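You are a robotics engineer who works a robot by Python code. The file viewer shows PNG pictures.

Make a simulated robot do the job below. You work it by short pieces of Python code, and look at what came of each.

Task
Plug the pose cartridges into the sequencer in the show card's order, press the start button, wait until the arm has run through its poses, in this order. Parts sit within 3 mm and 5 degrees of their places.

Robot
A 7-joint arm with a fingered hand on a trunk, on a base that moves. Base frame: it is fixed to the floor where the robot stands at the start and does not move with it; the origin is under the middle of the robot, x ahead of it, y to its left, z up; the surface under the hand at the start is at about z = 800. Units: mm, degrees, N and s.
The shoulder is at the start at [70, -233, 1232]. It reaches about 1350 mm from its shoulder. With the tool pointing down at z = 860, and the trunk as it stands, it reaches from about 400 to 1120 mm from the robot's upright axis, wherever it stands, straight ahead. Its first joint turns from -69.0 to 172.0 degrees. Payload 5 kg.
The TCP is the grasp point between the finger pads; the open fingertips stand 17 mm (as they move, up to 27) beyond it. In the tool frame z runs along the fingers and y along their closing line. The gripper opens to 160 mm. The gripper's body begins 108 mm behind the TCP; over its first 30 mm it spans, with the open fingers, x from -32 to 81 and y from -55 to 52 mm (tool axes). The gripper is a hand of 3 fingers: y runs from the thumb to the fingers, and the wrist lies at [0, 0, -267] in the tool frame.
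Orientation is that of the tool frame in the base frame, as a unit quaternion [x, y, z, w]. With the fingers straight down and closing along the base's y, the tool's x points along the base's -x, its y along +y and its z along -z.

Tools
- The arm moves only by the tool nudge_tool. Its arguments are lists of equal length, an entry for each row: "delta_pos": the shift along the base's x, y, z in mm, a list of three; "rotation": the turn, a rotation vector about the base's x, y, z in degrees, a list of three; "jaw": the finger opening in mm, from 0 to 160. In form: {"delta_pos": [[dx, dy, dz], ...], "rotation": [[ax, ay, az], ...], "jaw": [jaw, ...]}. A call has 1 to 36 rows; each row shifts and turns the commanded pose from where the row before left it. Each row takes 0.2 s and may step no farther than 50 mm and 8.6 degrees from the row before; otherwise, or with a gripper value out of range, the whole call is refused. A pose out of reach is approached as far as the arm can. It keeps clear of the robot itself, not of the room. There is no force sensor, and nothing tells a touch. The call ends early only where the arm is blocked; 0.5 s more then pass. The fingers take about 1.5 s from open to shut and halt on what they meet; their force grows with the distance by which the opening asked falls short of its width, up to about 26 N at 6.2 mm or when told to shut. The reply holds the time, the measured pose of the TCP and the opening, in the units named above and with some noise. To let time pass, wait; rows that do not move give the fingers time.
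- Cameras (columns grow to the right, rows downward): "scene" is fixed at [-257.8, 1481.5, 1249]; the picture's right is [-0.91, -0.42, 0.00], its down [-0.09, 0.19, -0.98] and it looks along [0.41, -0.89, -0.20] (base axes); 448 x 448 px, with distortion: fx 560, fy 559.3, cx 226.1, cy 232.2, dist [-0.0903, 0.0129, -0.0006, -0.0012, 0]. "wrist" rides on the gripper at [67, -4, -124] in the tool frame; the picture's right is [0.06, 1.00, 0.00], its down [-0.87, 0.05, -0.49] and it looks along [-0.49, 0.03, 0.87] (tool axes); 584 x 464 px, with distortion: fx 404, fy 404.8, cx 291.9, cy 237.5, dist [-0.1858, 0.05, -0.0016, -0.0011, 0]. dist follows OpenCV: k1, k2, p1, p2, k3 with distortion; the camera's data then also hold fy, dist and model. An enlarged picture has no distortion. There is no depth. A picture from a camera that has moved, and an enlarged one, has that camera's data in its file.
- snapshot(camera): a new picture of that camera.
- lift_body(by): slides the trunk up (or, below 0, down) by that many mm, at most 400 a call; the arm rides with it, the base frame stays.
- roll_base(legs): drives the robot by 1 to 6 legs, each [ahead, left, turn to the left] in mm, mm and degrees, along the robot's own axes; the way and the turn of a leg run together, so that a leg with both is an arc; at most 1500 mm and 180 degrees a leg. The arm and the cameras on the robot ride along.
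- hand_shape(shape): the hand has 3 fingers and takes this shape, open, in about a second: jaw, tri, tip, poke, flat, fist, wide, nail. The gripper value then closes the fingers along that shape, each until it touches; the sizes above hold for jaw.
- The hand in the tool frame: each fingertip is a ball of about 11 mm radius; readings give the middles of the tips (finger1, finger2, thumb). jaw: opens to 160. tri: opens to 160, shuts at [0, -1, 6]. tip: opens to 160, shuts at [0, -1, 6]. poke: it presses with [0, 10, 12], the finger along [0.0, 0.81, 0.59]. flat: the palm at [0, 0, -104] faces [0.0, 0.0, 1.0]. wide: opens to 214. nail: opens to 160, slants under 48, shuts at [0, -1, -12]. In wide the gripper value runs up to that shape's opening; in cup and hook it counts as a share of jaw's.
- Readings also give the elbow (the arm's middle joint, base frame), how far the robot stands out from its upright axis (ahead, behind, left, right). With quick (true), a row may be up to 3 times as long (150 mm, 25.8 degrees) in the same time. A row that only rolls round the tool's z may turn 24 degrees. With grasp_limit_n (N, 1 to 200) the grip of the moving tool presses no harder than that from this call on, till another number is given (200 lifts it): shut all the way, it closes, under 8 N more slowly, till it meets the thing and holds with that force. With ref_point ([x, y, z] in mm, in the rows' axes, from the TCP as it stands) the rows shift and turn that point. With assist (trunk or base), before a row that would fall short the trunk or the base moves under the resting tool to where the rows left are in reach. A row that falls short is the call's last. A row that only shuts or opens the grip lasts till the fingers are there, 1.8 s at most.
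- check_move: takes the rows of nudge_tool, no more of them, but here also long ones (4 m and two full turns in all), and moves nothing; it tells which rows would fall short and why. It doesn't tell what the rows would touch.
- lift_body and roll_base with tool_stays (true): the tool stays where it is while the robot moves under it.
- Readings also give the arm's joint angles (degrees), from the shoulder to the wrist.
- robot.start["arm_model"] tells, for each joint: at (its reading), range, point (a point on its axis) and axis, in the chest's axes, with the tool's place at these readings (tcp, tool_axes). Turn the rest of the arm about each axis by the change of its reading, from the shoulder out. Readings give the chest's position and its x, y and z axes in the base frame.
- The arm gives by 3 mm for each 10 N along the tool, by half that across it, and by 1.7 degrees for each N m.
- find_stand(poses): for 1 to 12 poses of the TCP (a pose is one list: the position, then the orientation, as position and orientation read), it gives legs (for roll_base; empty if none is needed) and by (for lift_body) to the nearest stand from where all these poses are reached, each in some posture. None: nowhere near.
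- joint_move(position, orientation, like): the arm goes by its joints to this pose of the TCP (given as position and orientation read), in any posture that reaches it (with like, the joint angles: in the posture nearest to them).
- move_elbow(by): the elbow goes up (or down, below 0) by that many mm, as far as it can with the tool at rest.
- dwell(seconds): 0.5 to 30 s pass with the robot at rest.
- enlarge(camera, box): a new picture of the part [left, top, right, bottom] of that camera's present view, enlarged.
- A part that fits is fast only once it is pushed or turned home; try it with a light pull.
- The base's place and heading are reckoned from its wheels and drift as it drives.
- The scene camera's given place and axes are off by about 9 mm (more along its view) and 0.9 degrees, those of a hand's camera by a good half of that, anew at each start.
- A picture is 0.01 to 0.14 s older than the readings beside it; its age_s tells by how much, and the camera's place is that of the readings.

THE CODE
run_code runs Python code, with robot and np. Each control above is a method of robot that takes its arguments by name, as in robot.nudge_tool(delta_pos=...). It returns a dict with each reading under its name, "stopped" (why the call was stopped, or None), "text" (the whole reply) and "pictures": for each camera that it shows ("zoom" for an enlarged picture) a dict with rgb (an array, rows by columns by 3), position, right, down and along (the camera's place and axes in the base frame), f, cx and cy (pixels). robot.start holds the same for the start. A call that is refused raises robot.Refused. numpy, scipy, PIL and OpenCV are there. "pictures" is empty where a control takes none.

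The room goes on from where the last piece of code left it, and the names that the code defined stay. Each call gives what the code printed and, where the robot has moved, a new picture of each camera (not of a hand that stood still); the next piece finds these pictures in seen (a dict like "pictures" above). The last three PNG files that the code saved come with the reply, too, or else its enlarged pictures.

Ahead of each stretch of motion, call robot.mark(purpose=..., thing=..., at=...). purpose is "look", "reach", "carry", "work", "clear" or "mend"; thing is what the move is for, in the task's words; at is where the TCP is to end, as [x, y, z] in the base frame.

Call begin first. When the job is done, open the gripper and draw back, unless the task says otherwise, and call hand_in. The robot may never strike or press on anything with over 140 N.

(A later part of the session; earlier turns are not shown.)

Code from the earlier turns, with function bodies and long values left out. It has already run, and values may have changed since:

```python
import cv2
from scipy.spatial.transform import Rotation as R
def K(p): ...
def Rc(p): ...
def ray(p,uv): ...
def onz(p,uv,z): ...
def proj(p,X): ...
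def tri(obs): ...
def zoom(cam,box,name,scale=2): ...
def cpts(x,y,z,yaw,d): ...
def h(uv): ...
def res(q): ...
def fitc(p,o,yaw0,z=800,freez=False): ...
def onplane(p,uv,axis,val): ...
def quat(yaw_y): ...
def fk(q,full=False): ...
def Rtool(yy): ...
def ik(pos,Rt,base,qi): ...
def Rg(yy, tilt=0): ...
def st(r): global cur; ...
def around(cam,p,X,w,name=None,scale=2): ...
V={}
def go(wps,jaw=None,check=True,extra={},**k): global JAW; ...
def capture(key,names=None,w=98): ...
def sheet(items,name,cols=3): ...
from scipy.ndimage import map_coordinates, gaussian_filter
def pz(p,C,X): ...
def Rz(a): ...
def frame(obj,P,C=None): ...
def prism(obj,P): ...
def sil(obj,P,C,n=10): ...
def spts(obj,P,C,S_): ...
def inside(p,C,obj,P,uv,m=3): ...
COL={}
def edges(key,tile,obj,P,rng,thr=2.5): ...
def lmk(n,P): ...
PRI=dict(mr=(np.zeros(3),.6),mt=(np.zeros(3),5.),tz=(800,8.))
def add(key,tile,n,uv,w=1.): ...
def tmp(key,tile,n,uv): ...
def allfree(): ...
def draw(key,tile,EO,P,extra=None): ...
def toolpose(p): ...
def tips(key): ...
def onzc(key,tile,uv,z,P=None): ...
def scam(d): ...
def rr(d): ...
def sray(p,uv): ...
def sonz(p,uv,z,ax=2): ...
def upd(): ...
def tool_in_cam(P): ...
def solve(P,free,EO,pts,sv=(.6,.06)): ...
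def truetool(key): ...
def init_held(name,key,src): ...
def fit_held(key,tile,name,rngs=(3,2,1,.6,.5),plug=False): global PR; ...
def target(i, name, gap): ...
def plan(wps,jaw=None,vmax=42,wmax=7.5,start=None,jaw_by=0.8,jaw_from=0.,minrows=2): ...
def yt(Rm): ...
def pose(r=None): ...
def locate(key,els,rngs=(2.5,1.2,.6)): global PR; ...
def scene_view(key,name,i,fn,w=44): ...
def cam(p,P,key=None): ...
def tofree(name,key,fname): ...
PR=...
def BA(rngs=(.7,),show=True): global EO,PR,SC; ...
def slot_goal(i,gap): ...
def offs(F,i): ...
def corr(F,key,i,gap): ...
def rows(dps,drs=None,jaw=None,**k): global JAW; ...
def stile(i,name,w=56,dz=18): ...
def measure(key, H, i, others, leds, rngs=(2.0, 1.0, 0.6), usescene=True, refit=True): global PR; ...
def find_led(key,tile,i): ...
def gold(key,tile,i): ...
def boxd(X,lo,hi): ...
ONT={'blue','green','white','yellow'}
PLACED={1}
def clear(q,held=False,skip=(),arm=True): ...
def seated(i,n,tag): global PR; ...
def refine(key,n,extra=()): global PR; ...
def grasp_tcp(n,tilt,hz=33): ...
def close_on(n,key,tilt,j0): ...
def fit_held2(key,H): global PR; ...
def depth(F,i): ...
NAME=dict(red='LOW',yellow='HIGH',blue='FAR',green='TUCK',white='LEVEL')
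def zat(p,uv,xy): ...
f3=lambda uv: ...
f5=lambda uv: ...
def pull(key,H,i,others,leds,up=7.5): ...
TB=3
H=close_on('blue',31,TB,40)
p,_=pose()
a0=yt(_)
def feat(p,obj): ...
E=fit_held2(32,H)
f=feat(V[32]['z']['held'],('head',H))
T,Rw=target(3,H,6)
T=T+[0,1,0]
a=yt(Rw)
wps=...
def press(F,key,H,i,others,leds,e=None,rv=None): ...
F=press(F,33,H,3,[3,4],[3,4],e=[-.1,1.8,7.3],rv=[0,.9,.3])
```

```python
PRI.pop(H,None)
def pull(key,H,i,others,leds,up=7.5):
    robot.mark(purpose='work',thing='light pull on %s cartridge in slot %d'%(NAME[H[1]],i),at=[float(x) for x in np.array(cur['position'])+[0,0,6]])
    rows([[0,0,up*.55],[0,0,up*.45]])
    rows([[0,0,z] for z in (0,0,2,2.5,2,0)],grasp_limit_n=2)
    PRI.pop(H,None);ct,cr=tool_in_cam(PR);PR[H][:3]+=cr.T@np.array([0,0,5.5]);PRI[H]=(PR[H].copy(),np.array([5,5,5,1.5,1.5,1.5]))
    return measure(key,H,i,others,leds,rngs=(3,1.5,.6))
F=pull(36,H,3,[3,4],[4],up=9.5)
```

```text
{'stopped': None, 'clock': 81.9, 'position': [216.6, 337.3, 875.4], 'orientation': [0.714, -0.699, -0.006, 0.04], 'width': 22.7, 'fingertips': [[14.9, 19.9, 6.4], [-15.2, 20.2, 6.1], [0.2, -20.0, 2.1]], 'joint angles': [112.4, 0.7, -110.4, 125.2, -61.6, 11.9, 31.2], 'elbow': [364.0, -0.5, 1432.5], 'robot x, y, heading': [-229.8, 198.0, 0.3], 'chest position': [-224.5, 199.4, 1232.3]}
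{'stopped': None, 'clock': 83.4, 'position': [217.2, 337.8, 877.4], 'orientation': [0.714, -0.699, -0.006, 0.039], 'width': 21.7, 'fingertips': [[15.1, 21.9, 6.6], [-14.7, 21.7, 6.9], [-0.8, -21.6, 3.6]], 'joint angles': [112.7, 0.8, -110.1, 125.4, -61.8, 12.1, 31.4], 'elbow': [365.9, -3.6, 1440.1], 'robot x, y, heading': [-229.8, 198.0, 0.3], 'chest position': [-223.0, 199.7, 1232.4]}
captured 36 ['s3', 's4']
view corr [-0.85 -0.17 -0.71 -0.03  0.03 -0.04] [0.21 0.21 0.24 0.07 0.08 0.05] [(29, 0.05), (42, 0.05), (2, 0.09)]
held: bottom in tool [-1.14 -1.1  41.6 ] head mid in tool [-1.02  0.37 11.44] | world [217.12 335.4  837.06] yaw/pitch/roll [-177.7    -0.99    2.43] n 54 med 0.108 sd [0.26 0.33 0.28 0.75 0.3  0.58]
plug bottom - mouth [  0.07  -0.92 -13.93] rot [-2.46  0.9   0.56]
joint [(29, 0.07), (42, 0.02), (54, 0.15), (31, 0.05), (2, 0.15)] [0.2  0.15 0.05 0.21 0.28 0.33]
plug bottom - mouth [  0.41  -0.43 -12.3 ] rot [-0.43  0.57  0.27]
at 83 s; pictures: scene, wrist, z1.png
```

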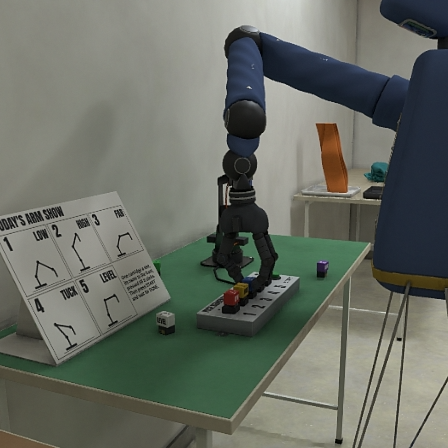

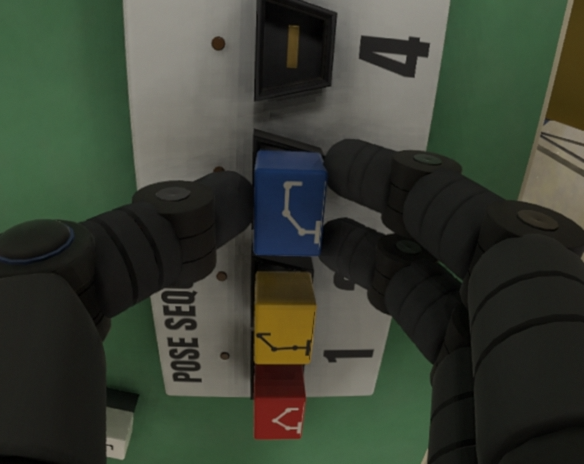

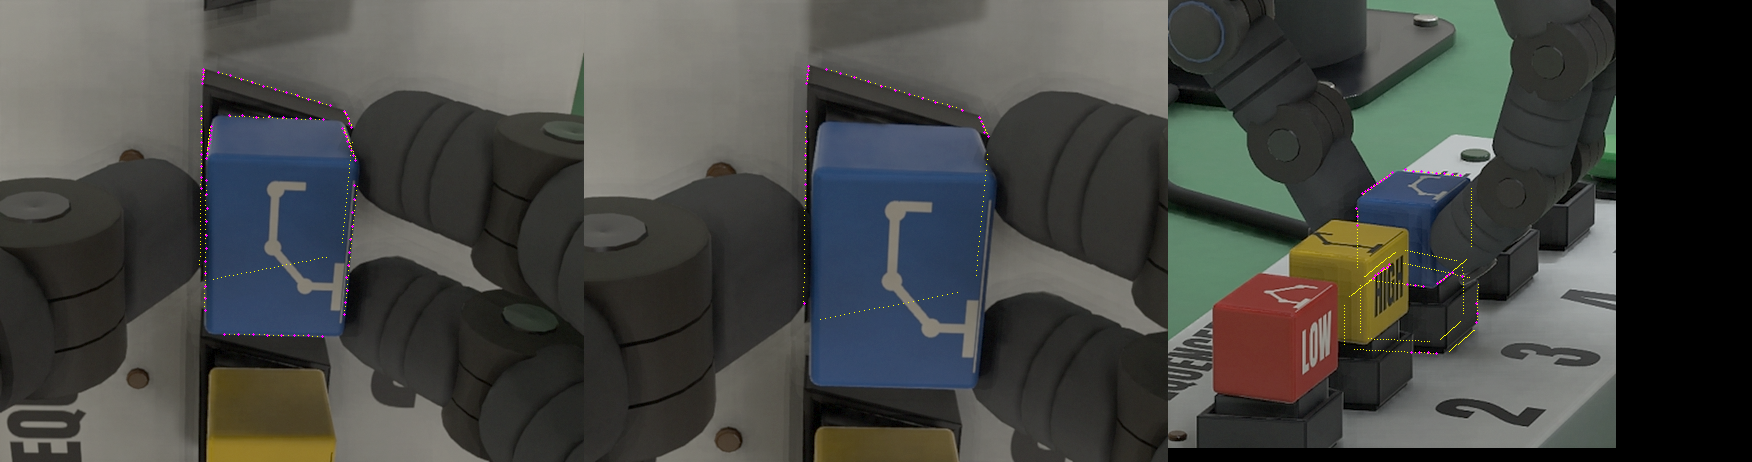

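```python
PLACED.add(3)
TG=2;G=grasp_tcp('green',TG);p,Rm=pose();a=yt(Rm);yg=PR['green'][2]
wps=[(p+[0,0,35],*a),([300,285,945],187,TG,-1),([520,190,935],204,TG,0),(G+[0,0,40],yg,TG,0),(G+[0,0,1],yg,TG,0)]
rw,q=plan(wps,jaw=44,vmax=38);clear(q[2:],skip=['green']);print(robot.check_move(**rw)['text'])
robot.mark(purpose='clear',thing='FAR cartridge',at=[float(x) for x in p+[0,0,35]])
rows([[0,0,0]],jaw=[44],grasp_limit_n=200)
robot.mark(purpose='reach',thing='TUCK cartridge',at=[float(x) for x in G])
go(wps,jaw=44,vmax=38)
im=seated(3,'blue','b1')
capture(37,['green']);PR[('v',37)]=np.zeros(6)
E=locate(37,[('green',('head','green'))],(3,1.5,.7))
p,Rm=truetool(37);print('off',G-p,Rm.T@(G-p),yt(Rm))
sheet([draw(37,'green',E,PR),im],'z1.png',2)
```

```text
clearance {'wall': (44, 13), 'toy': (109, 13), 'card': (71, 6), 'white': (198, 0), 'in1': (94, 0), 'in2': (54, 0), 'in3': (40, 0)}
every row is in reach
fingertips at the last pose, as now bent (base frame): [[556.0, 151.0, 835.0], [542.0, 177.0, 834.0], [588.0, 185.0, 837.0]]
{'stopped': None, 'clock': 85.3, 'position': [217.1, 337.3, 877.2], 'orientation': [0.714, -0.699, -0.006, 0.039], 'width': 44.6, 'fingertips': [[14.9, 32.2, 5.3], [-15.3, 33.3, 5.5], [0.0, -33.9, 4.6]], 'joint angles': [112.6, 0.8, -110.1, 125.4, -61.8, 12.0, 31.4], 'elbow': [365.9, -3.6, 1440.1], 'robot x, y, heading': [-229.8, 198.0, 0.3], 'chest position': [-223.1, 199.6, 1232.4]}
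{'stopped': None, 'clock': 89.4, 'position': [569.9, 171.6, 841.4], 'orientation': [0.856, -0.516, 0.017, 0.008], 'width': 45.0, 'fingertips': [[14.9, 32.2, 5.3], [-15.3, 33.3, 5.5], [0.0, -33.9, 4.6]], 'joint angles': [110.5, 14.9, -125.7, 95.4, -59.9, 15.2, -39.0], 'elbow': [366.2, -143.7, 1404.4], 'robot x, y, heading': [-229.8, 198.0, 0.3], 'chest position': [-223.3, 197.9, 1231.9]}
rows 16 yaw/tilt [207.91   2.01   0.25]
blue plug bottom - mouth [  0.03   0.03 -12.14] rot [-0.28  0.87  0.03]
captured 37 ['green']
view corr [-0.5   0.55 -0.63  0.    0.04 -0.03] [0.2  0.22 0.25 0.08 0.08 0.08] [(54, 0.07)]
off [ 0.18  1.45 -3.22] [-1.31 -0.82  3.18] (207.88170089253302, 1.992396444261657, 0.21356169429322924)
at 89 s; pictures: scene, wrist, z1.png
```

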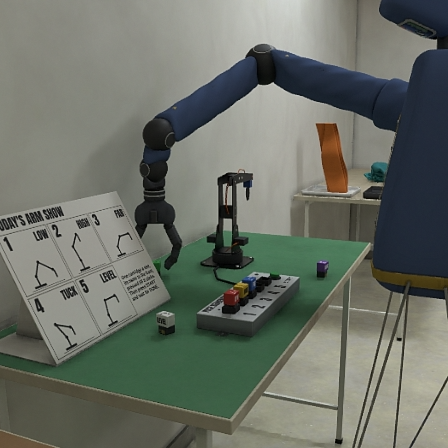

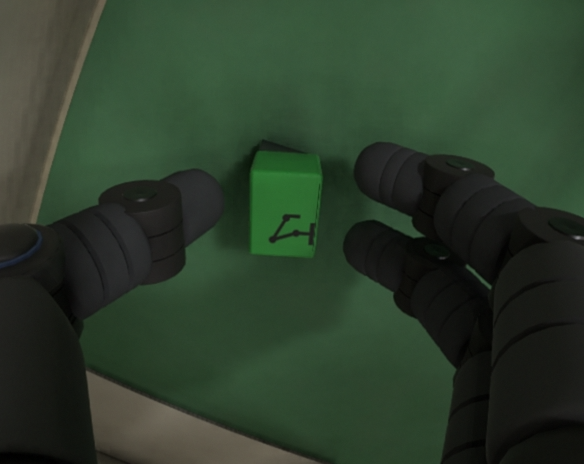

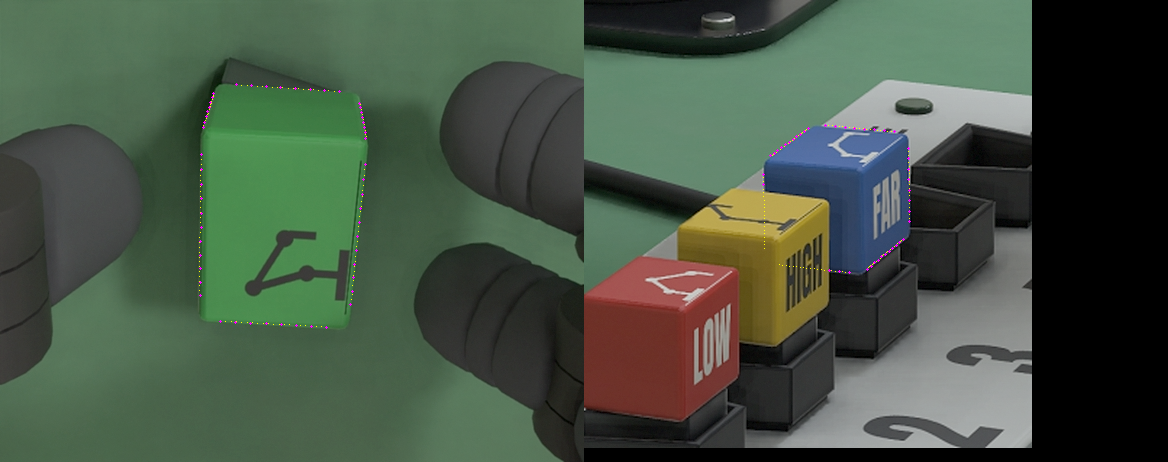

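```python
H=close_on('green',37,TG,40)
E=fit_held2(38,H);sheet([draw(38,'held',E,PR)],'z1.png',1)
T,Rw=target(4,H,6);a=yt(Rw);print(T,a);p,_=pose();a0=yt(_)
ONT.discard('green')
wps=[(p+[-2,0,40],*a0),([520,185,925],204,TG,a[2]*.3),([290,262,945],185,a[1],a[2]),(T+[0,0,25],*a),(T,*a)]
rw,q=plan(wps);print(len(q));clear(q,True);print(robot.check_move(**rw)['text'])
```

```text
trim [ 0.18  1.45 -3.22]
{'stopped': None, 'clock': 92.0, 'position': [569.7, 175.5, 838.6], 'orientation': [0.856, -0.516, 0.017, 0.008], 'width': 25.2, 'fingertips': [[15.2, 21.2, 5.4], [-15.0, 20.5, 4.4], [-0.1, -19.5, 3.1]], 'joint angles': [110.2, 14.7, -125.6, 95.2, -59.9, 15.1, -38.9], 'elbow': [369.1, -142.1, 1403.2], 'robot x, y, heading': [-229.8, 198.0, 0.3], 'chest position': [-223.4, 197.9, 1231.9]}
captured 38 ['green']
held: bottom in tool [ 0.23 -0.07 38.42] head mid in tool [0.04 0.67 8.23] | world [571.36 174.31 799.96] yaw/pitch/roll [-152.09    1.62    2.43] n 48 med 0.04 sd [0.31 0.38 0.27 0.88 0.29 0.66]
with plug [571.97 175.1  800.04] [-152.41    2.95    1.55] [(49, 0.06), (10, 0.15)] [0.15 0.13 0.27 0.29 0.29 0.35]
[219.51 283.68 895.32] (182.09509665370376, 0.48660071122104115, -2.7296886163674494)
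13
clearance {'wall': (44, 0), 'toy': (112, 0), 'card': (82, 5), 'white': (221, 12), 'in1': (116, 12), 'in2': (65, 12), 'in3': (13, 12)}
every row is in reach
fingertips at the last pose, as now bent (base frame): [[197.0, 269.0, 891.0], [196.0, 299.0, 891.0], [238.0, 285.0, 891.0]]
at 92 s; pictures: scene, wrist, z1.png
```

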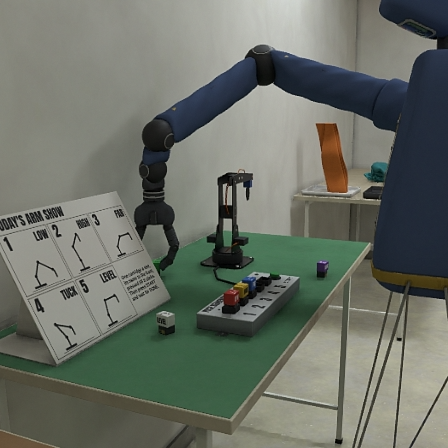

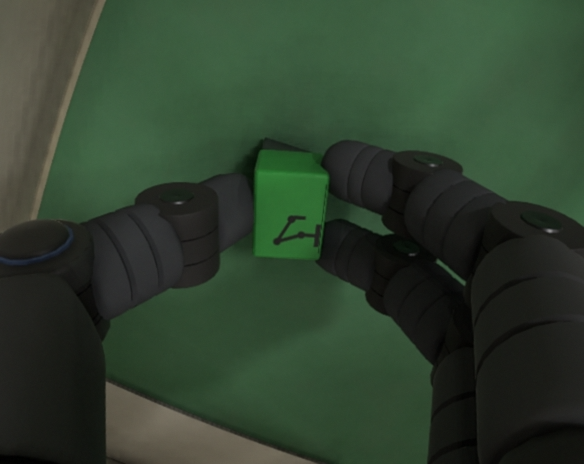

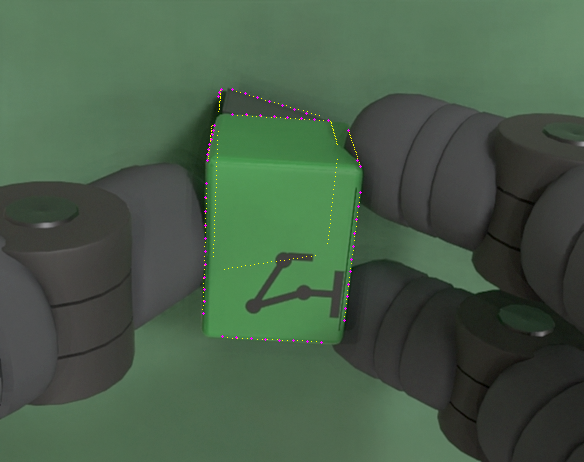

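```python
h2=PR[H].copy();fit_held(38,'held',H,(.8,.5));PR[H]=(PR[H]+h2)/2;PRI[H]=(PR[H].copy(),np.array([5,5,5,1.5,1.5,1.5]))
T,Rw=target(4,H,6);a=yt(Rw);print(T,a)
wps=[(p+[-2,0,40],*a0),([520,185,925],204,TG,a[2]*.3),([290,262,945],185,a[1],a[2]),(T+[0,0,25],*a),(T,*a)]
robot.mark(purpose='carry',thing='TUCK cartridge to slot 4',at=[float(x) for x in target(4,H,-12.6)[0]])
go(wps,vmax=38)
F=measure(39,H,4,[4,5],[4,5],rngs=(3,1.5,.6))
sheet([draw(39,'held',[edges(39,'held',('plug',F),PR,.5)],PR)],'z2.png',1)
```

```text
held: bottom in tool [ 0.2  -0.08 38.4 ] head mid in tool [0.05 0.67 8.21] | world [571.35 174.34 799.98] yaw/pitch/roll [-152.09    1.63    2.35] n 48 med 0.038 sd [0.31 0.38 0.27 0.87 0.29 0.66]
[219.53 283.6  895.35] (181.9191692021962, 0.09410633338013141, -2.0723771022002913)
{'stopped': None, 'clock': 95.3, 'position': [216.7, 286.2, 896.5], 'orientation': [0.72, -0.694, -0.012, 0.015], 'width': 24.9, 'fingertips': [[15.2, 21.2, 5.4], [-14.9, 20.1, 4.8], [-0.1, -19.5, 3.1]], 'joint angles': [112.2, 8.4, -107.7, 132.0, -64.2, 8.9, 30.0], 'elbow': [364.8, -77.7, 1432.4], 'robot x, y, heading': [-229.8, 198.0, 0.2], 'chest position': [-224.2, 197.9, 1230.6]}
rows 15 yaw/tilt [182.18   0.15  -1.96]
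captured 39 ['s4', 's5']
view corr [ 0.35 -0.81 -0.11 -0.04  0.02 -0.03] [0.23 0.24 0.29 0.08 0.08 0.05] [(34, 0.06), (29, 0.06), (2, 0.14), (2, 0.12)]
held: bottom in tool [ 0.21 -0.42 38.05] head mid in tool [0.08 0.48 7.86] | world [216.91 284.15 858.15] yaw/pitch/roll [-178.     -0.28    0.45] n 48 med 0.064 sd [0.29 0.36 0.28 0.81 0.3  0.6 ]
plug bottom - mouth [-1.76  0.66  7.15] rot [-0.46  0.26  0.25]
joint [(34, 0.07), (29, 0.03), (48, 0.07), (25, 0.07), (7, 0.18), (2, 0.15), (2, 0.15)] [0.16 0.26 0.1  0.2  0.51 0.28]
plug bottom - mouth [-1.56  0.69  7.9 ] rot [ 0.06  0.14 -0.06]
at 95 s; pictures: scene, wrist, z1.png, z2.png
```

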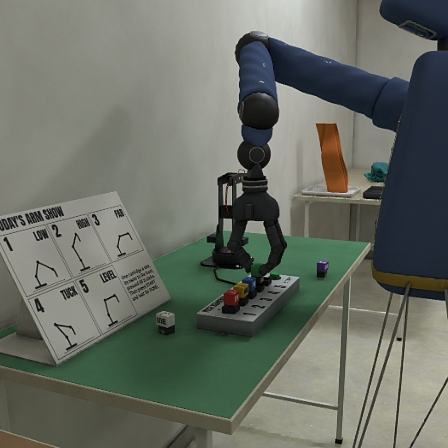

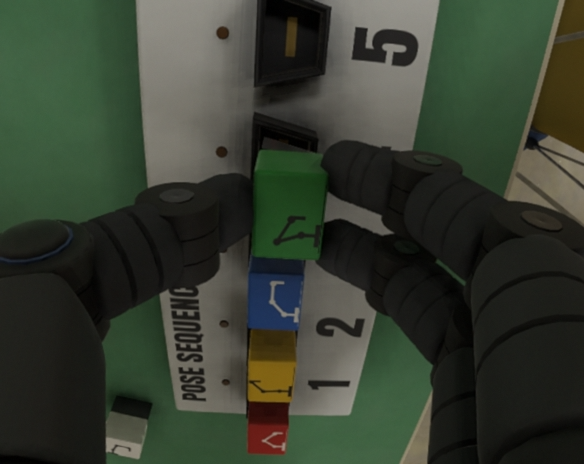

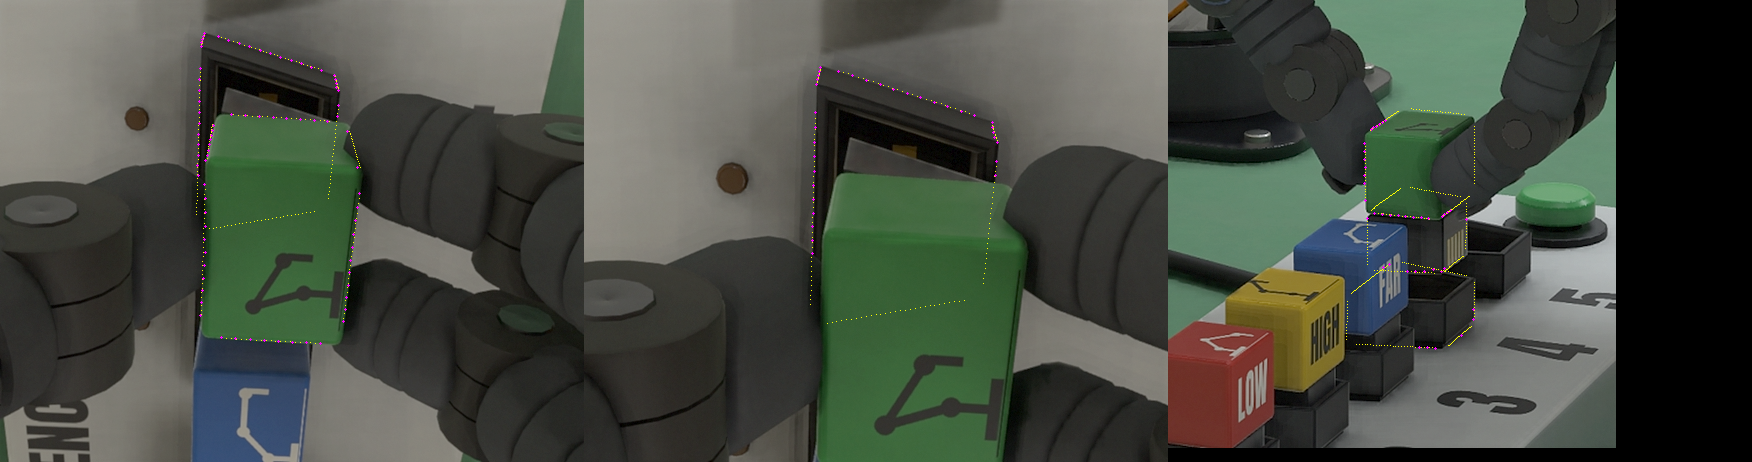

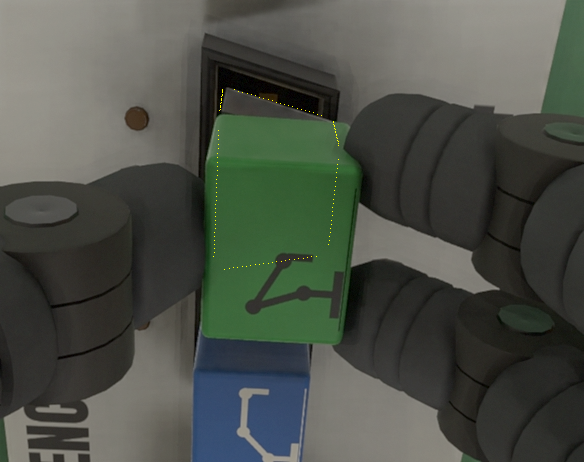

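```python
F=press(F,39,H,4,[4,5],[4,5],e=[-1.7,.8,7.9],rv=[0,0,0])
```

```text
{'stopped': None, 'clock': 96.6, 'position': [218.6, 284.0, 881.3], 'orientation': [0.72, -0.694, -0.013, 0.014], 'width': 24.9, 'fingertips': [[15.2, 21.2, 5.4], [-14.9, 20.1, 4.8], [-0.1, -19.5, 3.1]], 'joint angles': [111.0, 8.4, -108.7, 131.7, -64.1, 7.4, 29.4], 'elbow': [370.8, -75.1, 1419.3], 'robot x, y, heading': [-229.8, 198.0, 0.3], 'chest position': [-224.4, 197.9, 1230.6]}
captured 40 ['s4', 's5']
view corr [ 0.64 -0.35  0.46 -0.04  0.01 -0.01] [0.22 0.22 0.27 0.08 0.08 0.06] [(22, 0.07), (32, 0.09), (2, 0.07)]
held: bottom in tool [ 0.17 -0.66 37.94] head mid in tool [0.   0.4  7.76] | world [219.09 282.72 844.35] yaw/pitch/roll [-177.93   -0.15    0.42] n 49 med 0.064 sd [0.29 0.34 0.27 0.78 0.29 0.6 ]
plug bottom - mouth [ 0.43 -0.77 -6.64] rot [-0.42  0.14  0.31]
joint [(22, 0.09), (32, 0.04), (48, 0.07), (18, 0.11), (6, 0.38), (2, 0.13)] [0.17 0.25 0.1  0.21 0.51 0.28]
plug bottom - mouth [ 1.27 -0.63 -5.28] rot [ 0.76 -1.   -0.15]
{'stopped': None, 'clock': 98.0, 'position': [217.8, 283.9, 874.4], 'orientation': [0.72, -0.694, -0.011, 0.014], 'width': 26.0, 'fingertips': [[15.1, 20.7, 3.6], [-14.8, 20.6, 5.5], [-1.0, -18.7, 1.9]], 'joint angles': [110.3, 7.9, -109.8, 131.2, -63.6, 6.3, 29.1], 'elbow': [373.9, -70.8, 1415.2], 'robot x, y, heading': [-229.8, 198.0, 0.3], 'chest position': [-225.6, 198.7, 1233.0]}
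captured 41 ['s4', 's5']
view corr [ 1.48 -1.13 -1.02 -0.07 -0.01 -0.02] [0.2  0.22 0.25 0.08 0.08 0.06] [(27, 0.07), (30, 0.08), (2, 0.1)]
held: bottom in tool [ 0.81 -0.37 36.17] head mid in tool [0.21 0.9  6.  ] | world [218.87 282.78 837.53] yaw/pitch/roll [-177.84    0.28    1.18] n 48 med 0.043 sd [0.28 0.33 0.27 0.78 0.28 0.59]
plug bottom - mouth [  0.2   -0.71 -13.46] rot [-1.17 -0.32  0.41]
joint [(27, 0.08), (30, 0.06), (48, 0.04), (13, 0.07), (2, 0.14)] [0.23 0.32 0.12 0.21 0.6  0.37]
plug bottom - mouth [  0.42  -0.59 -12.84] rot [-0.48 -0.52  0.14]
at 98 s; pictures: scene, wrist, z1.png
```

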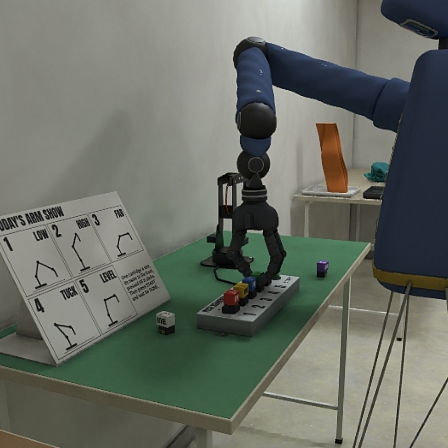

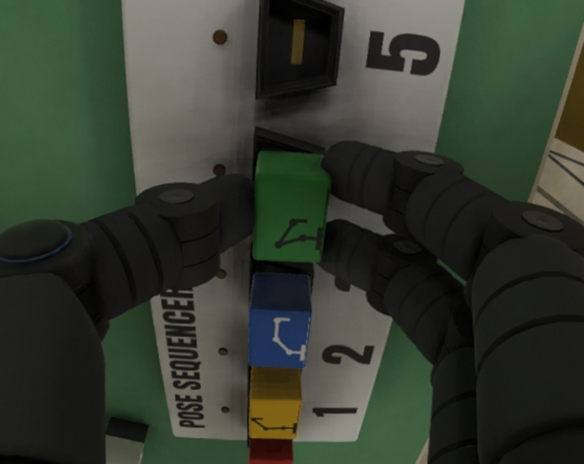

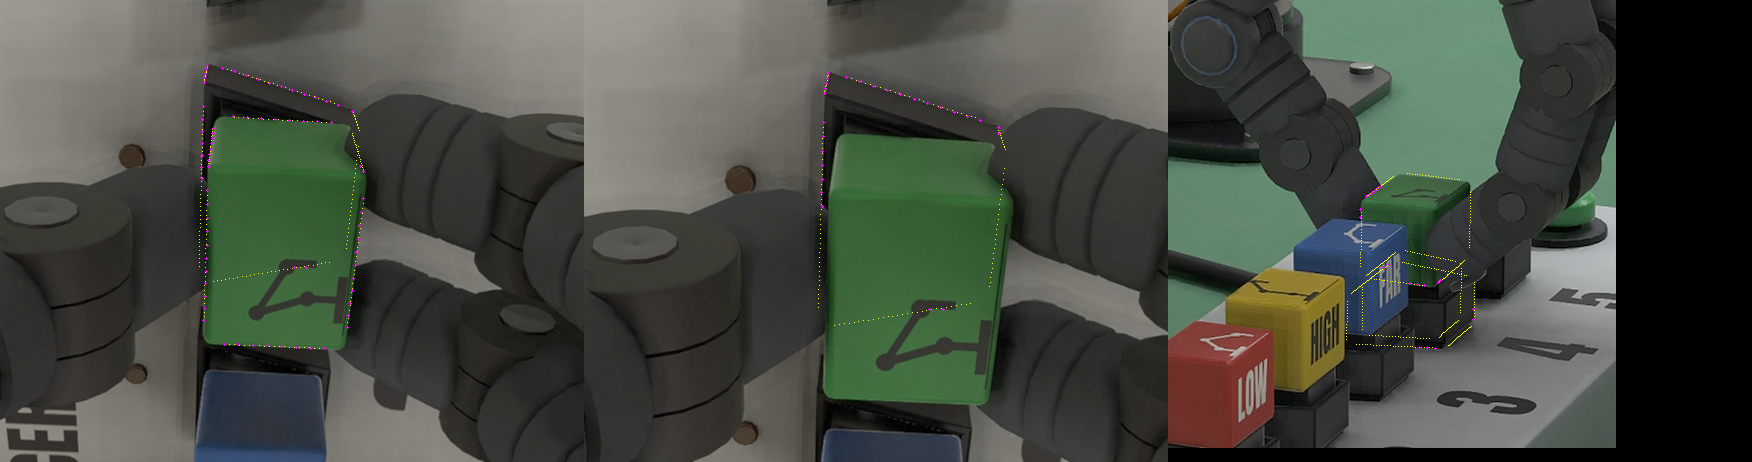

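```python
def pull(key,H,i,others,leds,up=7.5):
    robot.mark(purpose='work',thing='light pull on %s cartridge in slot %d'%(NAME[H[1]],i),at=[float(x) for x in np.array(cur['position'])+[0,0,6]])
    rows([[0,0,up*.55],[0,0,up*.45]])
    rows([[0,0,z] for z in (0,0,2,2.5,2.5,0)],grasp_limit_n=1.5)
    PRI.pop(H,None);ct,cr=tool_in_cam(PR);PR[H][:3]+=cr.T@np.array([0,0,5.5]);PRI[H]=(PR[H].copy(),np.array([5,5,5,1.5,1.5,1.5]))
    return measure(key,H,i,others,leds,rngs=(3,1.5,.6))
F=pull(42,H,4,[4,5],[5],up=8.)
```

```text
{'stopped': None, 'clock': 98.6, 'position': [217.4, 284.7, 874.9], 'orientation': [0.72, -0.693, -0.014, 0.016], 'width': 25.9, 'fingertips': [[14.9, 21.3, 5.2], [-14.8, 20.6, 5.5], [-1.0, -18.7, 1.9]], 'joint angles': [110.4, 8.1, -109.6, 131.2, -63.6, 6.7, 28.9], 'elbow': [372.8, -73.1, 1416.0], 'robot x, y, heading': [-229.8, 198.0, 0.3], 'chest position': [-225.8, 198.5, 1231.6]}
{'stopped': None, 'clock': 100.0, 'position': [219.7, 282.8, 878.4], 'orientation': [0.719, -0.694, -0.013, 0.015], 'width': 23.6, 'fingertips': [[15.2, 22.9, 5.6], [-14.6, 23.3, 7.3], [-0.4, -22.9, 4.4]], 'joint angles': [110.7, 8.2, -109.3, 131.4, -63.8, 6.9, 29.1], 'elbow': [370.6, -72.6, 1417.8], 'robot x, y, heading': [-229.8, 198.0, 0.3], 'chest position': [-224.8, 198.9, 1232.1]}
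captured 42 ['s4', 's5']
view corr [ 0.32  0.1  -0.47 -0.05  0.01  0.  ] [0.21 0.22 0.24 0.08 0.08 0.05] [(37, 0.07), (32, 0.1), (2, 0.07)]
held: bottom in tool [-0.02  0.76 40.22] head mid in tool [-0.73  1.27 10.03] | world [218.79 282.63 837.73] yaw/pitch/roll [-177.7    -1.16    1.5 ] n 53 med 0.049 sd [0.24 0.34 0.26 0.79 0.28 0.51]
plug bottom - mouth [  0.12  -0.86 -13.26] rot [-1.54  1.11  0.56]
joint [(37, 0.07), (32, 0.07), (54, 0.06), (15, 0.04), (2, 0.36), (2, 0.11)] [0.2  0.29 0.11 0.22 0.55 0.31]
plug bottom - mouth [  0.32  -0.43 -12.41] rot [-0.02  0.97  0.31]
at 103 s; pictures: scene, wrist, z1.png
```

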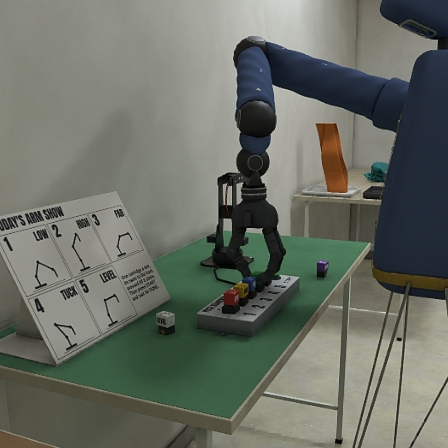

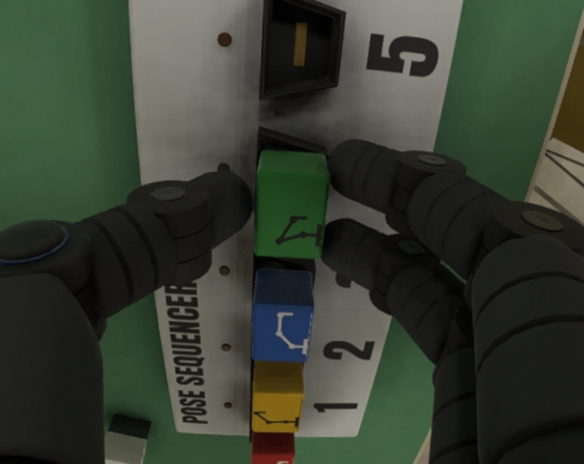

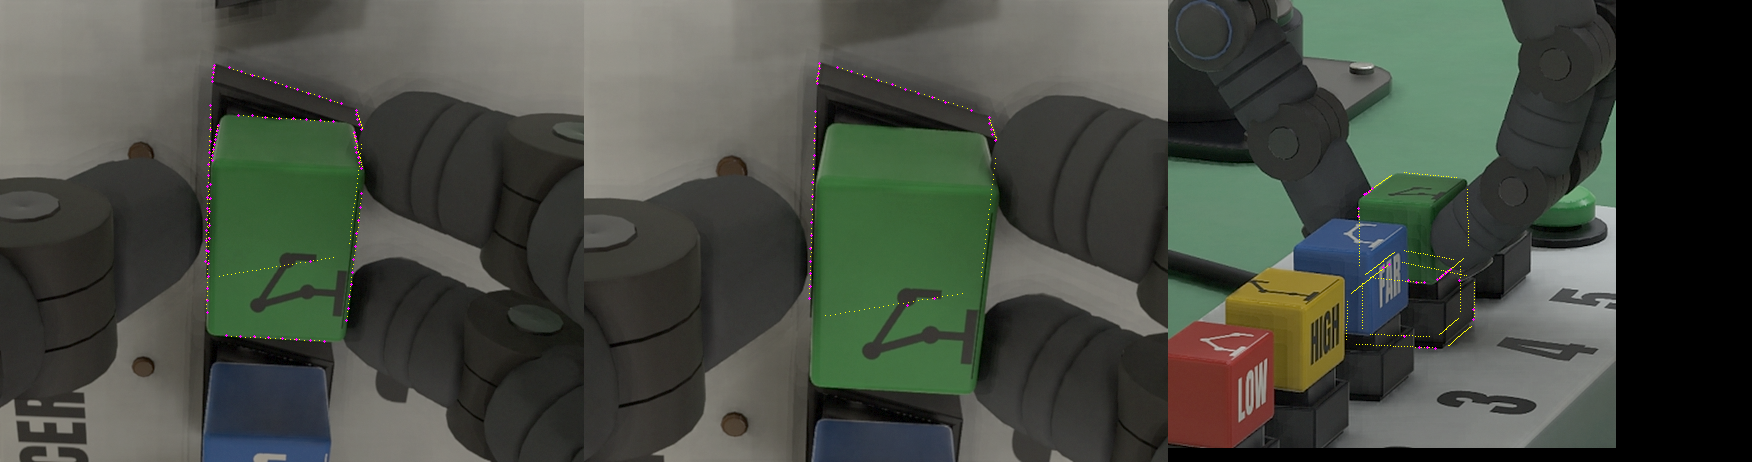

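```python
PLACED.add(4)
TW=2;G=grasp_tcp('white',TW);p,Rm=pose();a=yt(Rm);yw=PR['white'][2]
wps=[(p+[0,0,38],*a),([262,370,945],145,TW,-1),([318,505,920],88,TW,0),(G+[0,0,40],yw,TW,0),(G+[0,0,0],yw,TW,0)]
rw,q=plan(wps,jaw=44,vmax=38);clear(q[2:],skip=['white']);print(robot.check_move(**rw)['text'])
```

```text
clearance {'wall': (268, 16), 'toy': (267, 16), 'card': (60, 16), 'in1': (54, 7), 'in2': (49, 2), 'in3': (39, 0), 'in4': (40, 0)}
every row is in reach
fingertips at the last pose, as now bent (base frame): [[315.0, 555.0, 833.0], [345.0, 549.0, 832.0], [321.0, 506.0, 835.0]]
at 108 s; pictures: scene, wrist
```

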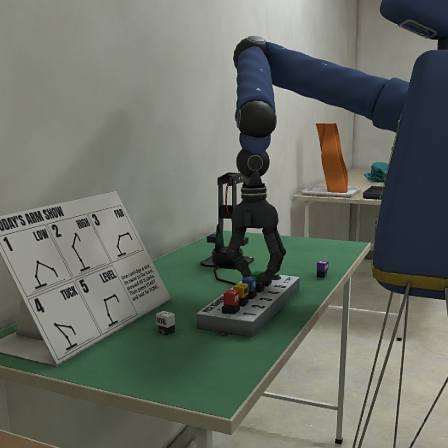

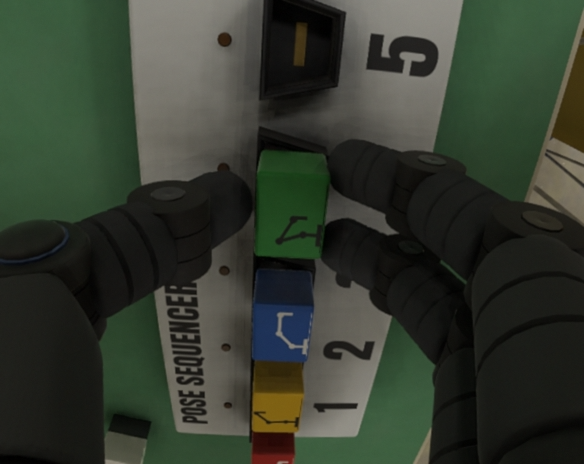

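```python
robot.mark(purpose='clear',thing='TUCK cartridge',at=[float(x) for x in p+[0,0,38]])
rows([[0,0,0]],jaw=[44],grasp_limit_n=200)
robot.mark(purpose='reach',thing='LEVEL cartridge',at=[float(x) for x in G])
go(wps,jaw=44,vmax=38)
im=seated(4,'green','g1')
capture(43,['white']);PR[('v',43)]=np.zeros(6)
E=locate(43,[('white',('head','white'))],(3,1.5,.7))
p,Rm=truetool(43);print('off',G-p,Rm.T@(G-p),yt(Rm))
sheet([draw(43,'white',E,PR),im],'z1.png',2)
```

```text
{'stopped': None, 'clock': 109.3, 'position': [220.1, 282.7, 878.7], 'orientation': [0.719, -0.694, -0.013, 0.015], 'width': 44.5, 'fingertips': [[15.3, 32.1, 5.9], [-14.6, 33.0, 5.4], [0.6, -34.3, 4.9]], 'joint angles': [110.7, 8.2, -109.3, 131.4, -63.8, 6.9, 29.0], 'elbow': [370.6, -72.6, 1417.8], 'robot x, y, heading': [-229.8, 198.0, 0.3], 'chest position': [-224.6, 198.9, 1232.2]}
{'stopped': None, 'clock': 114.3, 'position': [326.8, 526.9, 838.2], 'orientation': [0.1, 0.995, 0.001, -0.018], 'width': 44.8, 'fingertips': [[15.3, 32.1, 5.9], [-14.6, 33.0, 5.4], [0.6, -34.3, 4.9]], 'joint angles': [103.3, -12.0, -107.7, 95.4, -67.5, 12.6, 119.4], 'elbow': [370.7, 122.2, 1345.8], 'robot x, y, heading': [-229.8, 198.0, 0.3], 'chest position': [-224.2, 199.6, 1233.8]}
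rows 19 yaw/tilt [78.4   2.18  0.02]
green plug bottom - mouth [  0.1   -0.   -12.36] rot [0.01 1.3  0.28]
captured 43 ['white']
view corr [ 0.66 -1.79  0.44 -0.03 -0.02  0.02] [0.21 0.19 0.23 0.08 0.08 0.07] [(54, 0.03)]
off [-0.49  1.81 -0.23] [0.84 1.67 0.26] (78.41927919719146, 2.1533223182024694, 0.05407801843897353)
at 114 s; pictures: scene, wrist, z1.png
```

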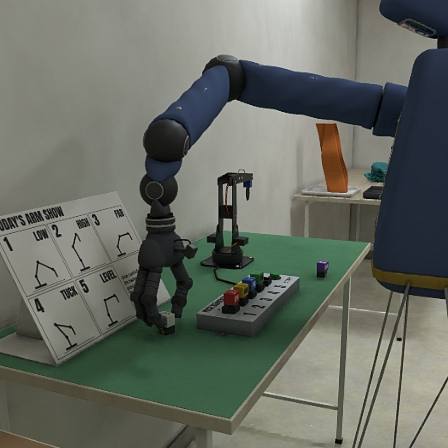

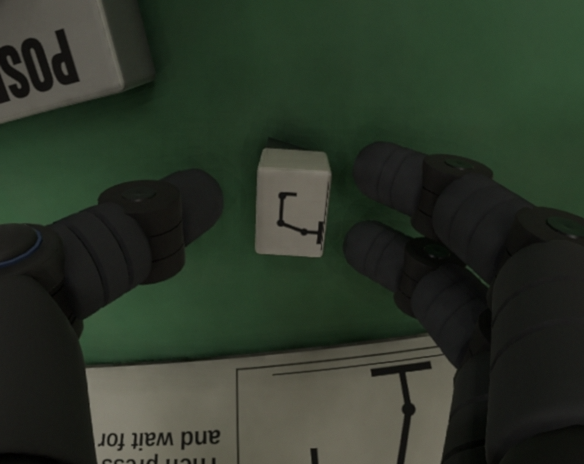

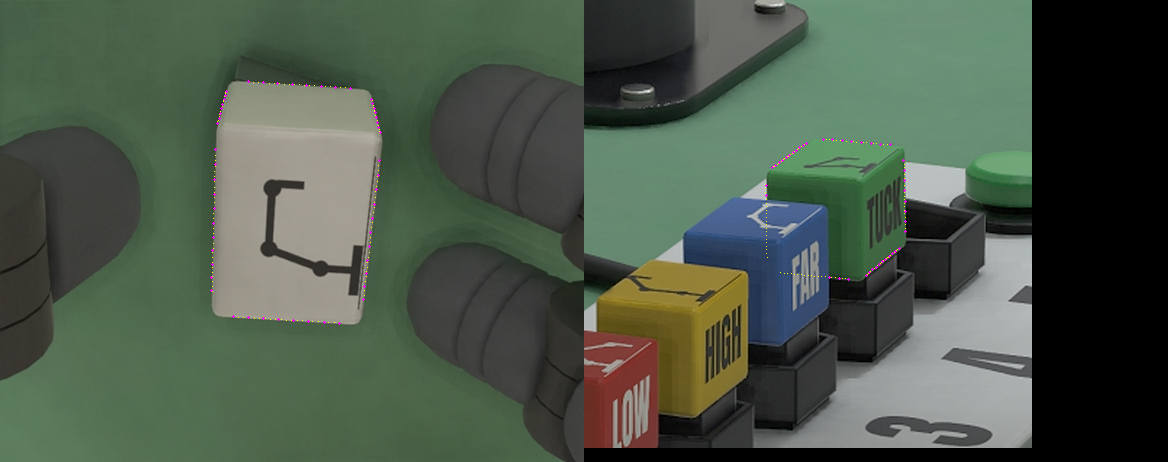

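```python
H=close_on('white',43,TW,40)
E=fit_held2(44,H);h2=PR[H].copy();sheet([draw(44,'held',E,PR)],'z1.png',1)
fit_held(44,'held',H,(.8,.5));PR[H]=(PR[H]+h2)/2;PRI[H]=(PR[H].copy(),np.array([5,5,5,1.5,1.5,1.5]))
def rayc(key,tile,uv):
    p=V[key]['z'][tile];o,Rm=cam(p,PR,key);v=Rm@[(uv[0]-p['cx'])/p['f'],(uv[1]-p['cy'])/p['f'],1];return o,v/np.linalg.norm(v)
rr_=[rayc(1,'s6',(249,92)),rayc(2,'s6',(357,166)),rayc('S','seq',h((722,203)))]
A_=sum(np.eye(3)-np.outer(v,v) for o,v in rr_);b_=sum((np.eye(3)-np.outer(v,v))@o for o,v in rr_);BT=np.linalg.solve(A_,b_)
print('button top',BT,[round(float(np.linalg.norm(np.cross(BT-o,v))),2) for o,v in rr_],frame(('slot',5),PR)[0])
T,Rw=target(5,H,6);a=yt(Rw);print(T,a);p,_=pose();a0=yt(_)
ONT.discard('white')
wps=[(p+[0,-2,45],*a0),([315,490,930],92,TW,0),([262,300,955],165,a[1],a[2]),(T+[0,0,30],*a),(T,*a)]
rw,q=plan(wps,vmax=38);print(len(q));clear(q,True);print(robot.check_move(**rw)['text'])
```

```text
trim [-0.49  1.81 -0.23]
{'stopped': None, 'clock': 116.2, 'position': [326.2, 530.2, 840.0], 'orientation': [0.1, 0.995, 0.001, -0.018], 'width': 24.4, 'fingertips': [[15.2, 19.8, 4.9], [-14.8, 20.5, 4.9], [0.3, -20.3, 2.9]], 'joint angles': [103.2, -12.4, -107.6, 95.2, -67.6, 12.6, 119.6], 'elbow': [373.5, 125.2, 1348.2], 'robot x, y, heading': [-229.8, 198.0, 0.3], 'chest position': [-224.2, 199.7, 1233.8]}
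captured 44 ['white']
held: bottom in tool [-2.22 -1.09 38.32] head mid in tool [-1.99  0.43  8.15] | world [325.75 527.15 801.3 ] yaw/pitch/roll [79.86  2.96  1.73] n 48 med 0.031 sd [0.31 0.39 0.27 0.9  0.3  0.66]
with plug [326.5  527.28 801.79] [79.72  2.56 -0.21] [(47, 0.05), (10, 0.1)] [0.14 0.13 0.28 0.3  0.29 0.33]
held: bottom in tool [-2.22 -1.09 38.3 ] head mid in tool [-1.98  0.43  8.14] | world [325.76 527.14 801.32] yaw/pitch/roll [79.85  2.96  1.71] n 48 med 0.034 sd [0.31 0.39 0.27 0.9  0.3  0.66]
button top [216.24 168.25 849.29] [0.33, 0.44, 0.28] [220.34 230.66 850.99]
[221.13 229.04 895.1 ] (180.60882523545914, 1.4173394583597776, -2.6691785268442603)
19
clearance {'wall': (272, 0), 'toy': (230, 18), 'card': (68, 0), 'in1': (60, 8), 'in2': (51, 11), 'in3': (40, 13), 'in4': (15, 17)}
every row is in reach
fingertips at the last pose, as now bent (base frame): [[201.0, 214.0, 891.0], [199.0, 244.0, 890.0], [240.0, 230.0, 890.0]]
at 116 s; pictures: scene, wrist, z1.png
```

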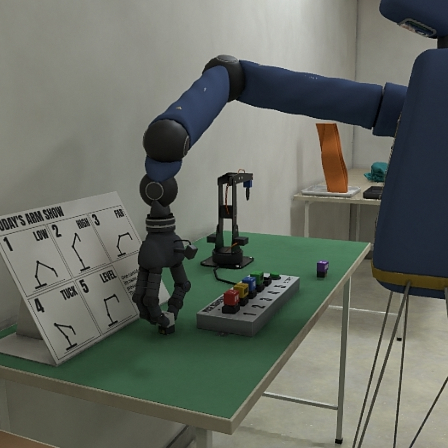

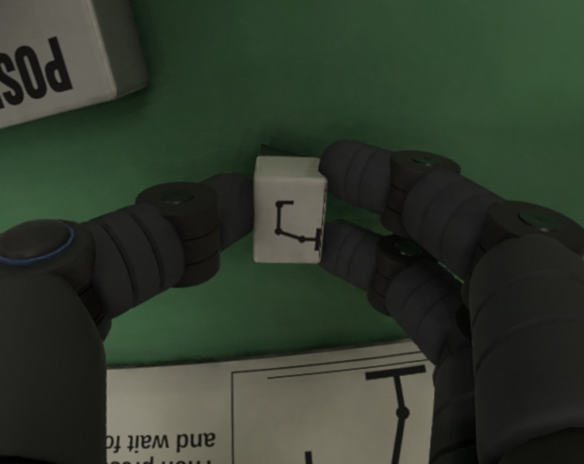

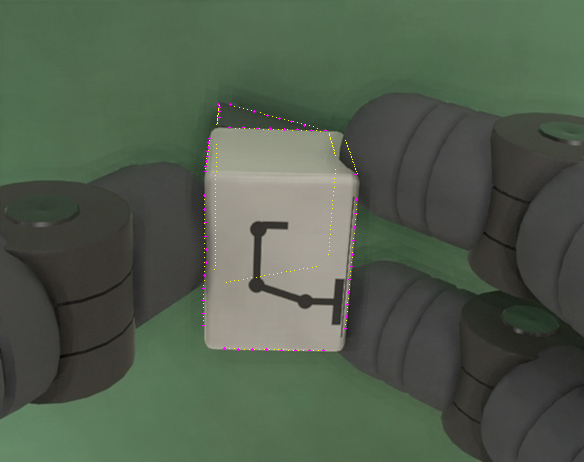

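```python
robot.mark(purpose='carry',thing='LEVEL cartridge to slot 5',at=[float(x) for x in target(5,H,-12.6)[0]])
go(wps,vmax=38)
F=measure(45,H,5,[5],[5],rngs=(3,1.5,.6))
sheet([draw(45,'held',[edges(45,'held',('plug',F),PR,.5)],PR)],'z2.png',1)
```

```text
{'stopped': None, 'clock': 121.0, 'position': [221.7, 229.3, 892.1], 'orientation': [0.713, -0.7, -0.01, 0.027], 'width': 24.1, 'fingertips': [[15.2, 19.8, 4.9], [-14.8, 20.5, 4.9], [0.3, -20.3, 2.9]], 'joint angles': [115.9, 12.2, -113.8, 134.9, -59.9, 9.2, 28.3], 'elbow': [348.5, -113.7, 1460.2], 'robot x, y, heading': [-229.8, 198.0, 0.3], 'chest position': [-224.2, 198.1, 1233.4]}
rows 19 yaw/tilt [180.95   1.38  -2.99]
captured 45 ['s5']
view corr [ 0.58 -0.39 -0.74 -0.01 -0.01  0.  ] [0.25 0.28 0.61 0.08 0.08 0.08] [(25, 0.03), (2, 0.15)]
held: bottom in tool [-2.2  -1.28 40.11] head mid in tool [-2.95  0.53  9.97] | world [222.11 230.11 852.2 ] yaw/pitch/roll [-176.64    0.34    2.82] n 35 med 0.082 sd [0.31 0.49 0.46 1.13 0.47 0.68]
plug bottom - mouth [ 1.83 -0.54  1.21] rot [-2.8  -0.47  1.6 ]
joint [(25, 0.04), (42, 0.06), (36, 0.06), (6, 0.04), (2, 0.16)] [0.12 0.16 0.06 0.21 0.29 0.22]
plug bottom - mouth [ 2.09 -0.17  3.17] rot [-0.36 -0.36 -0.09]
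at 121 s; pictures: scene, wrist, z1.png, z2.png
```

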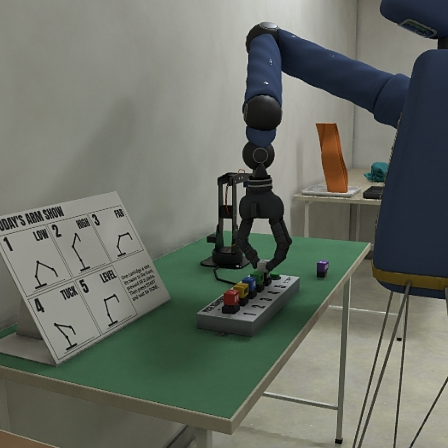

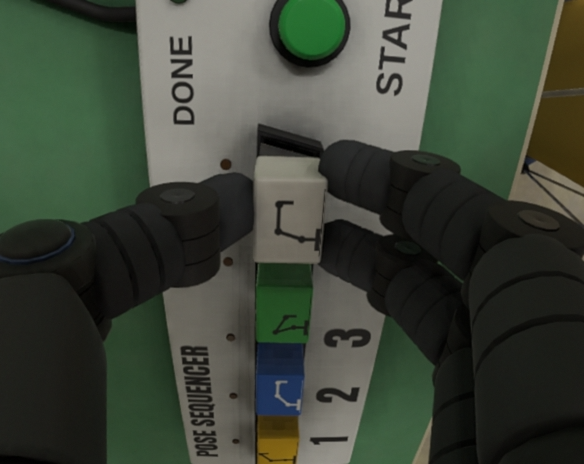

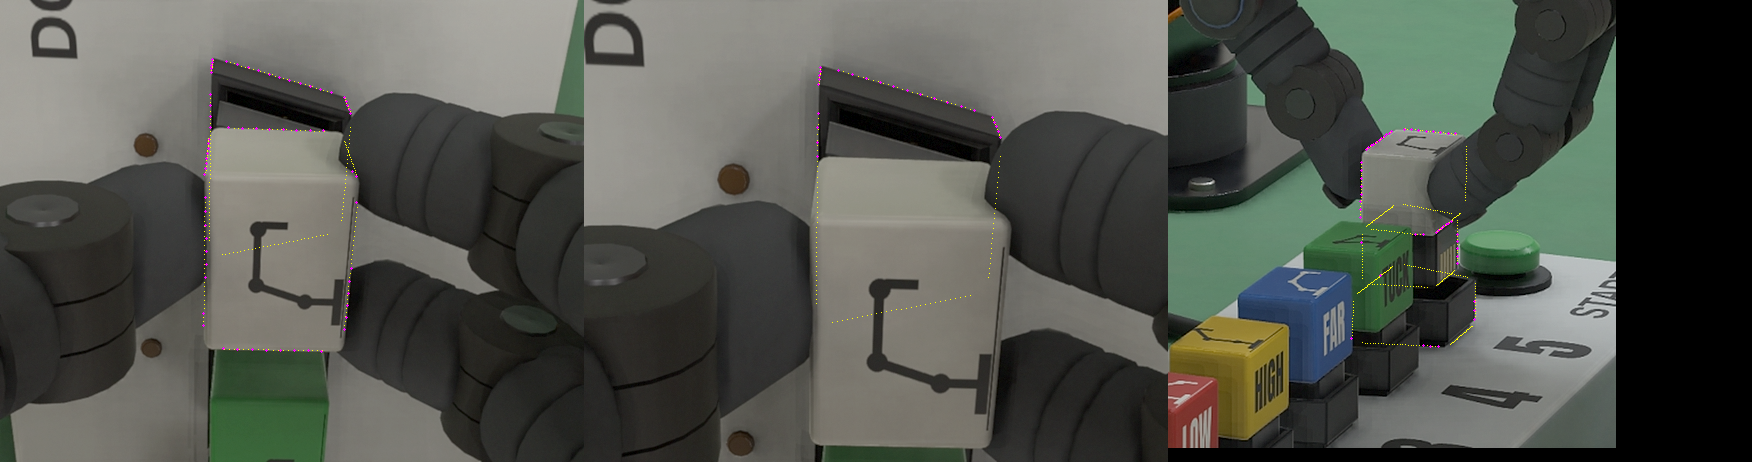

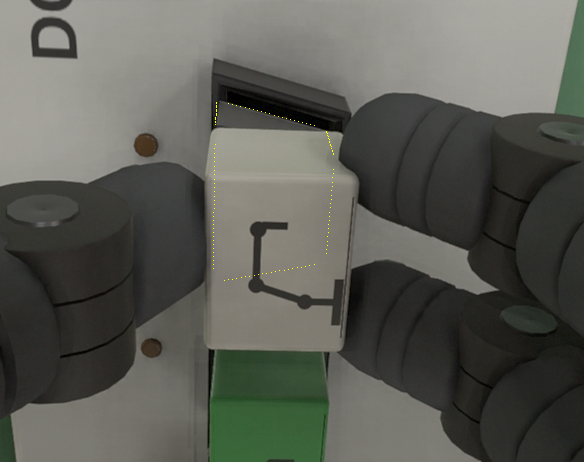

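```python
V[45]['z']['btn']=zoom('wrist',[240,0,380,111],None)
# keep the in-hand pose from the joint fit (the white head is hard to tell from the grey box)
C=cam(V[45]['W'],PR,45);o,Rm=frame(('head',F),PR);PR[H]=np.r_[C[1].T@(o-C[0]),R.from_matrix(C[1].T@Rm).as_rotvec(degrees=True)];PRI[H]=(PR[H].copy(),np.array([2,2,2,.7,.7,.7]))
F=press(F,45,H,5,[5],[5],e=[2.0,0,3.2],rv=[0,0,0])
```

```text
{'stopped': None, 'clock': 122.5, 'position': [219.8, 230.2, 883.2], 'orientation': [0.713, -0.701, -0.009, 0.027], 'width': 24.0, 'fingertips': [[15.2, 19.8, 4.9], [-14.8, 20.5, 4.9], [0.3, -20.3, 2.9]], 'joint angles': [115.1, 11.8, -114.3, 135.0, -60.0, 8.1, 28.6], 'elbow': [352.9, -111.5, 1454.7], 'robot x, y, heading': [-229.8, 198.0, 0.2], 'chest position': [-224.0, 198.1, 1233.4]}
captured 46 ['s5']
view corr [ 0.36 -0.19  0.57  0.    0.   -0.  ] [0.23 0.27 0.6  0.08 0.08 0.08] [(28, 0.02)]
held: bottom in tool [-2.16 -1.82 38.02] head mid in tool [-1.79  0.24  7.89] | world [220.7  230.31 845.19] yaw/pitch/roll [-178.12    1.02    0.75] n 43 med 0.06 sd [0.22 0.26 0.3  0.57 0.28 0.48]
plug bottom - mouth [ 0.41 -0.34 -5.8 ] rot [-0.72 -1.04  0.12]
joint [(28, 0.03), (44, 0.07), (34, 0.06), (6, 0.4)] [0.12 0.15 0.06 0.24 0.29 0.25]
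plug bottom - mouth [ 1.   -0.66 -4.98] rot [-0.91 -1.64  0.3 ]
{'stopped': None, 'clock': 123.9, 'position': [220.4, 231.1, 875.7], 'orientation': [0.713, -0.701, -0.007, 0.025], 'width': 25.0, 'fingertips': [[15.2, 19.8, 4.9], [-14.8, 20.5, 4.9], [0.3, -20.3, 2.9]], 'joint angles': [114.1, 11.6, -114.8, 134.7, -60.1, 7.0, 28.3], 'elbow': [355.5, -107.3, 1447.4], 'robot x, y, heading': [-229.8, 198.0, 0.2], 'chest position': [-224.4, 199.3, 1234.6]}
captured 47 ['s5']
view corr [ 1.01  0.1  -0.05  0.   -0.01 -0.01] [0.23 0.3  0.81 0.08 0.08 0.08] [(22, 0.03)]
held: bottom in tool [-2.12 -1.47 36.95] head mid in tool [-1.82  0.46  6.81] | world [220.71 229.99 838.09] yaw/pitch/roll [-178.      0.95    0.91] n 44 med 0.039 sd [0.23 0.24 0.29 0.55 0.27 0.48]
plug bottom - mouth [  0.43  -0.67 -12.91] rot [-0.88 -0.98  0.23]
joint [(22, 0.02), (44, 0.05), (30, 0.03), (1, 0.15)] [0.18 0.16 0.06 0.22 0.29 0.31]
plug bottom - mouth [  0.81  -0.54 -12.84] rot [-0.61 -1.39 -0.02]
at 124 s; pictures: scene, wrist, z1.png
```

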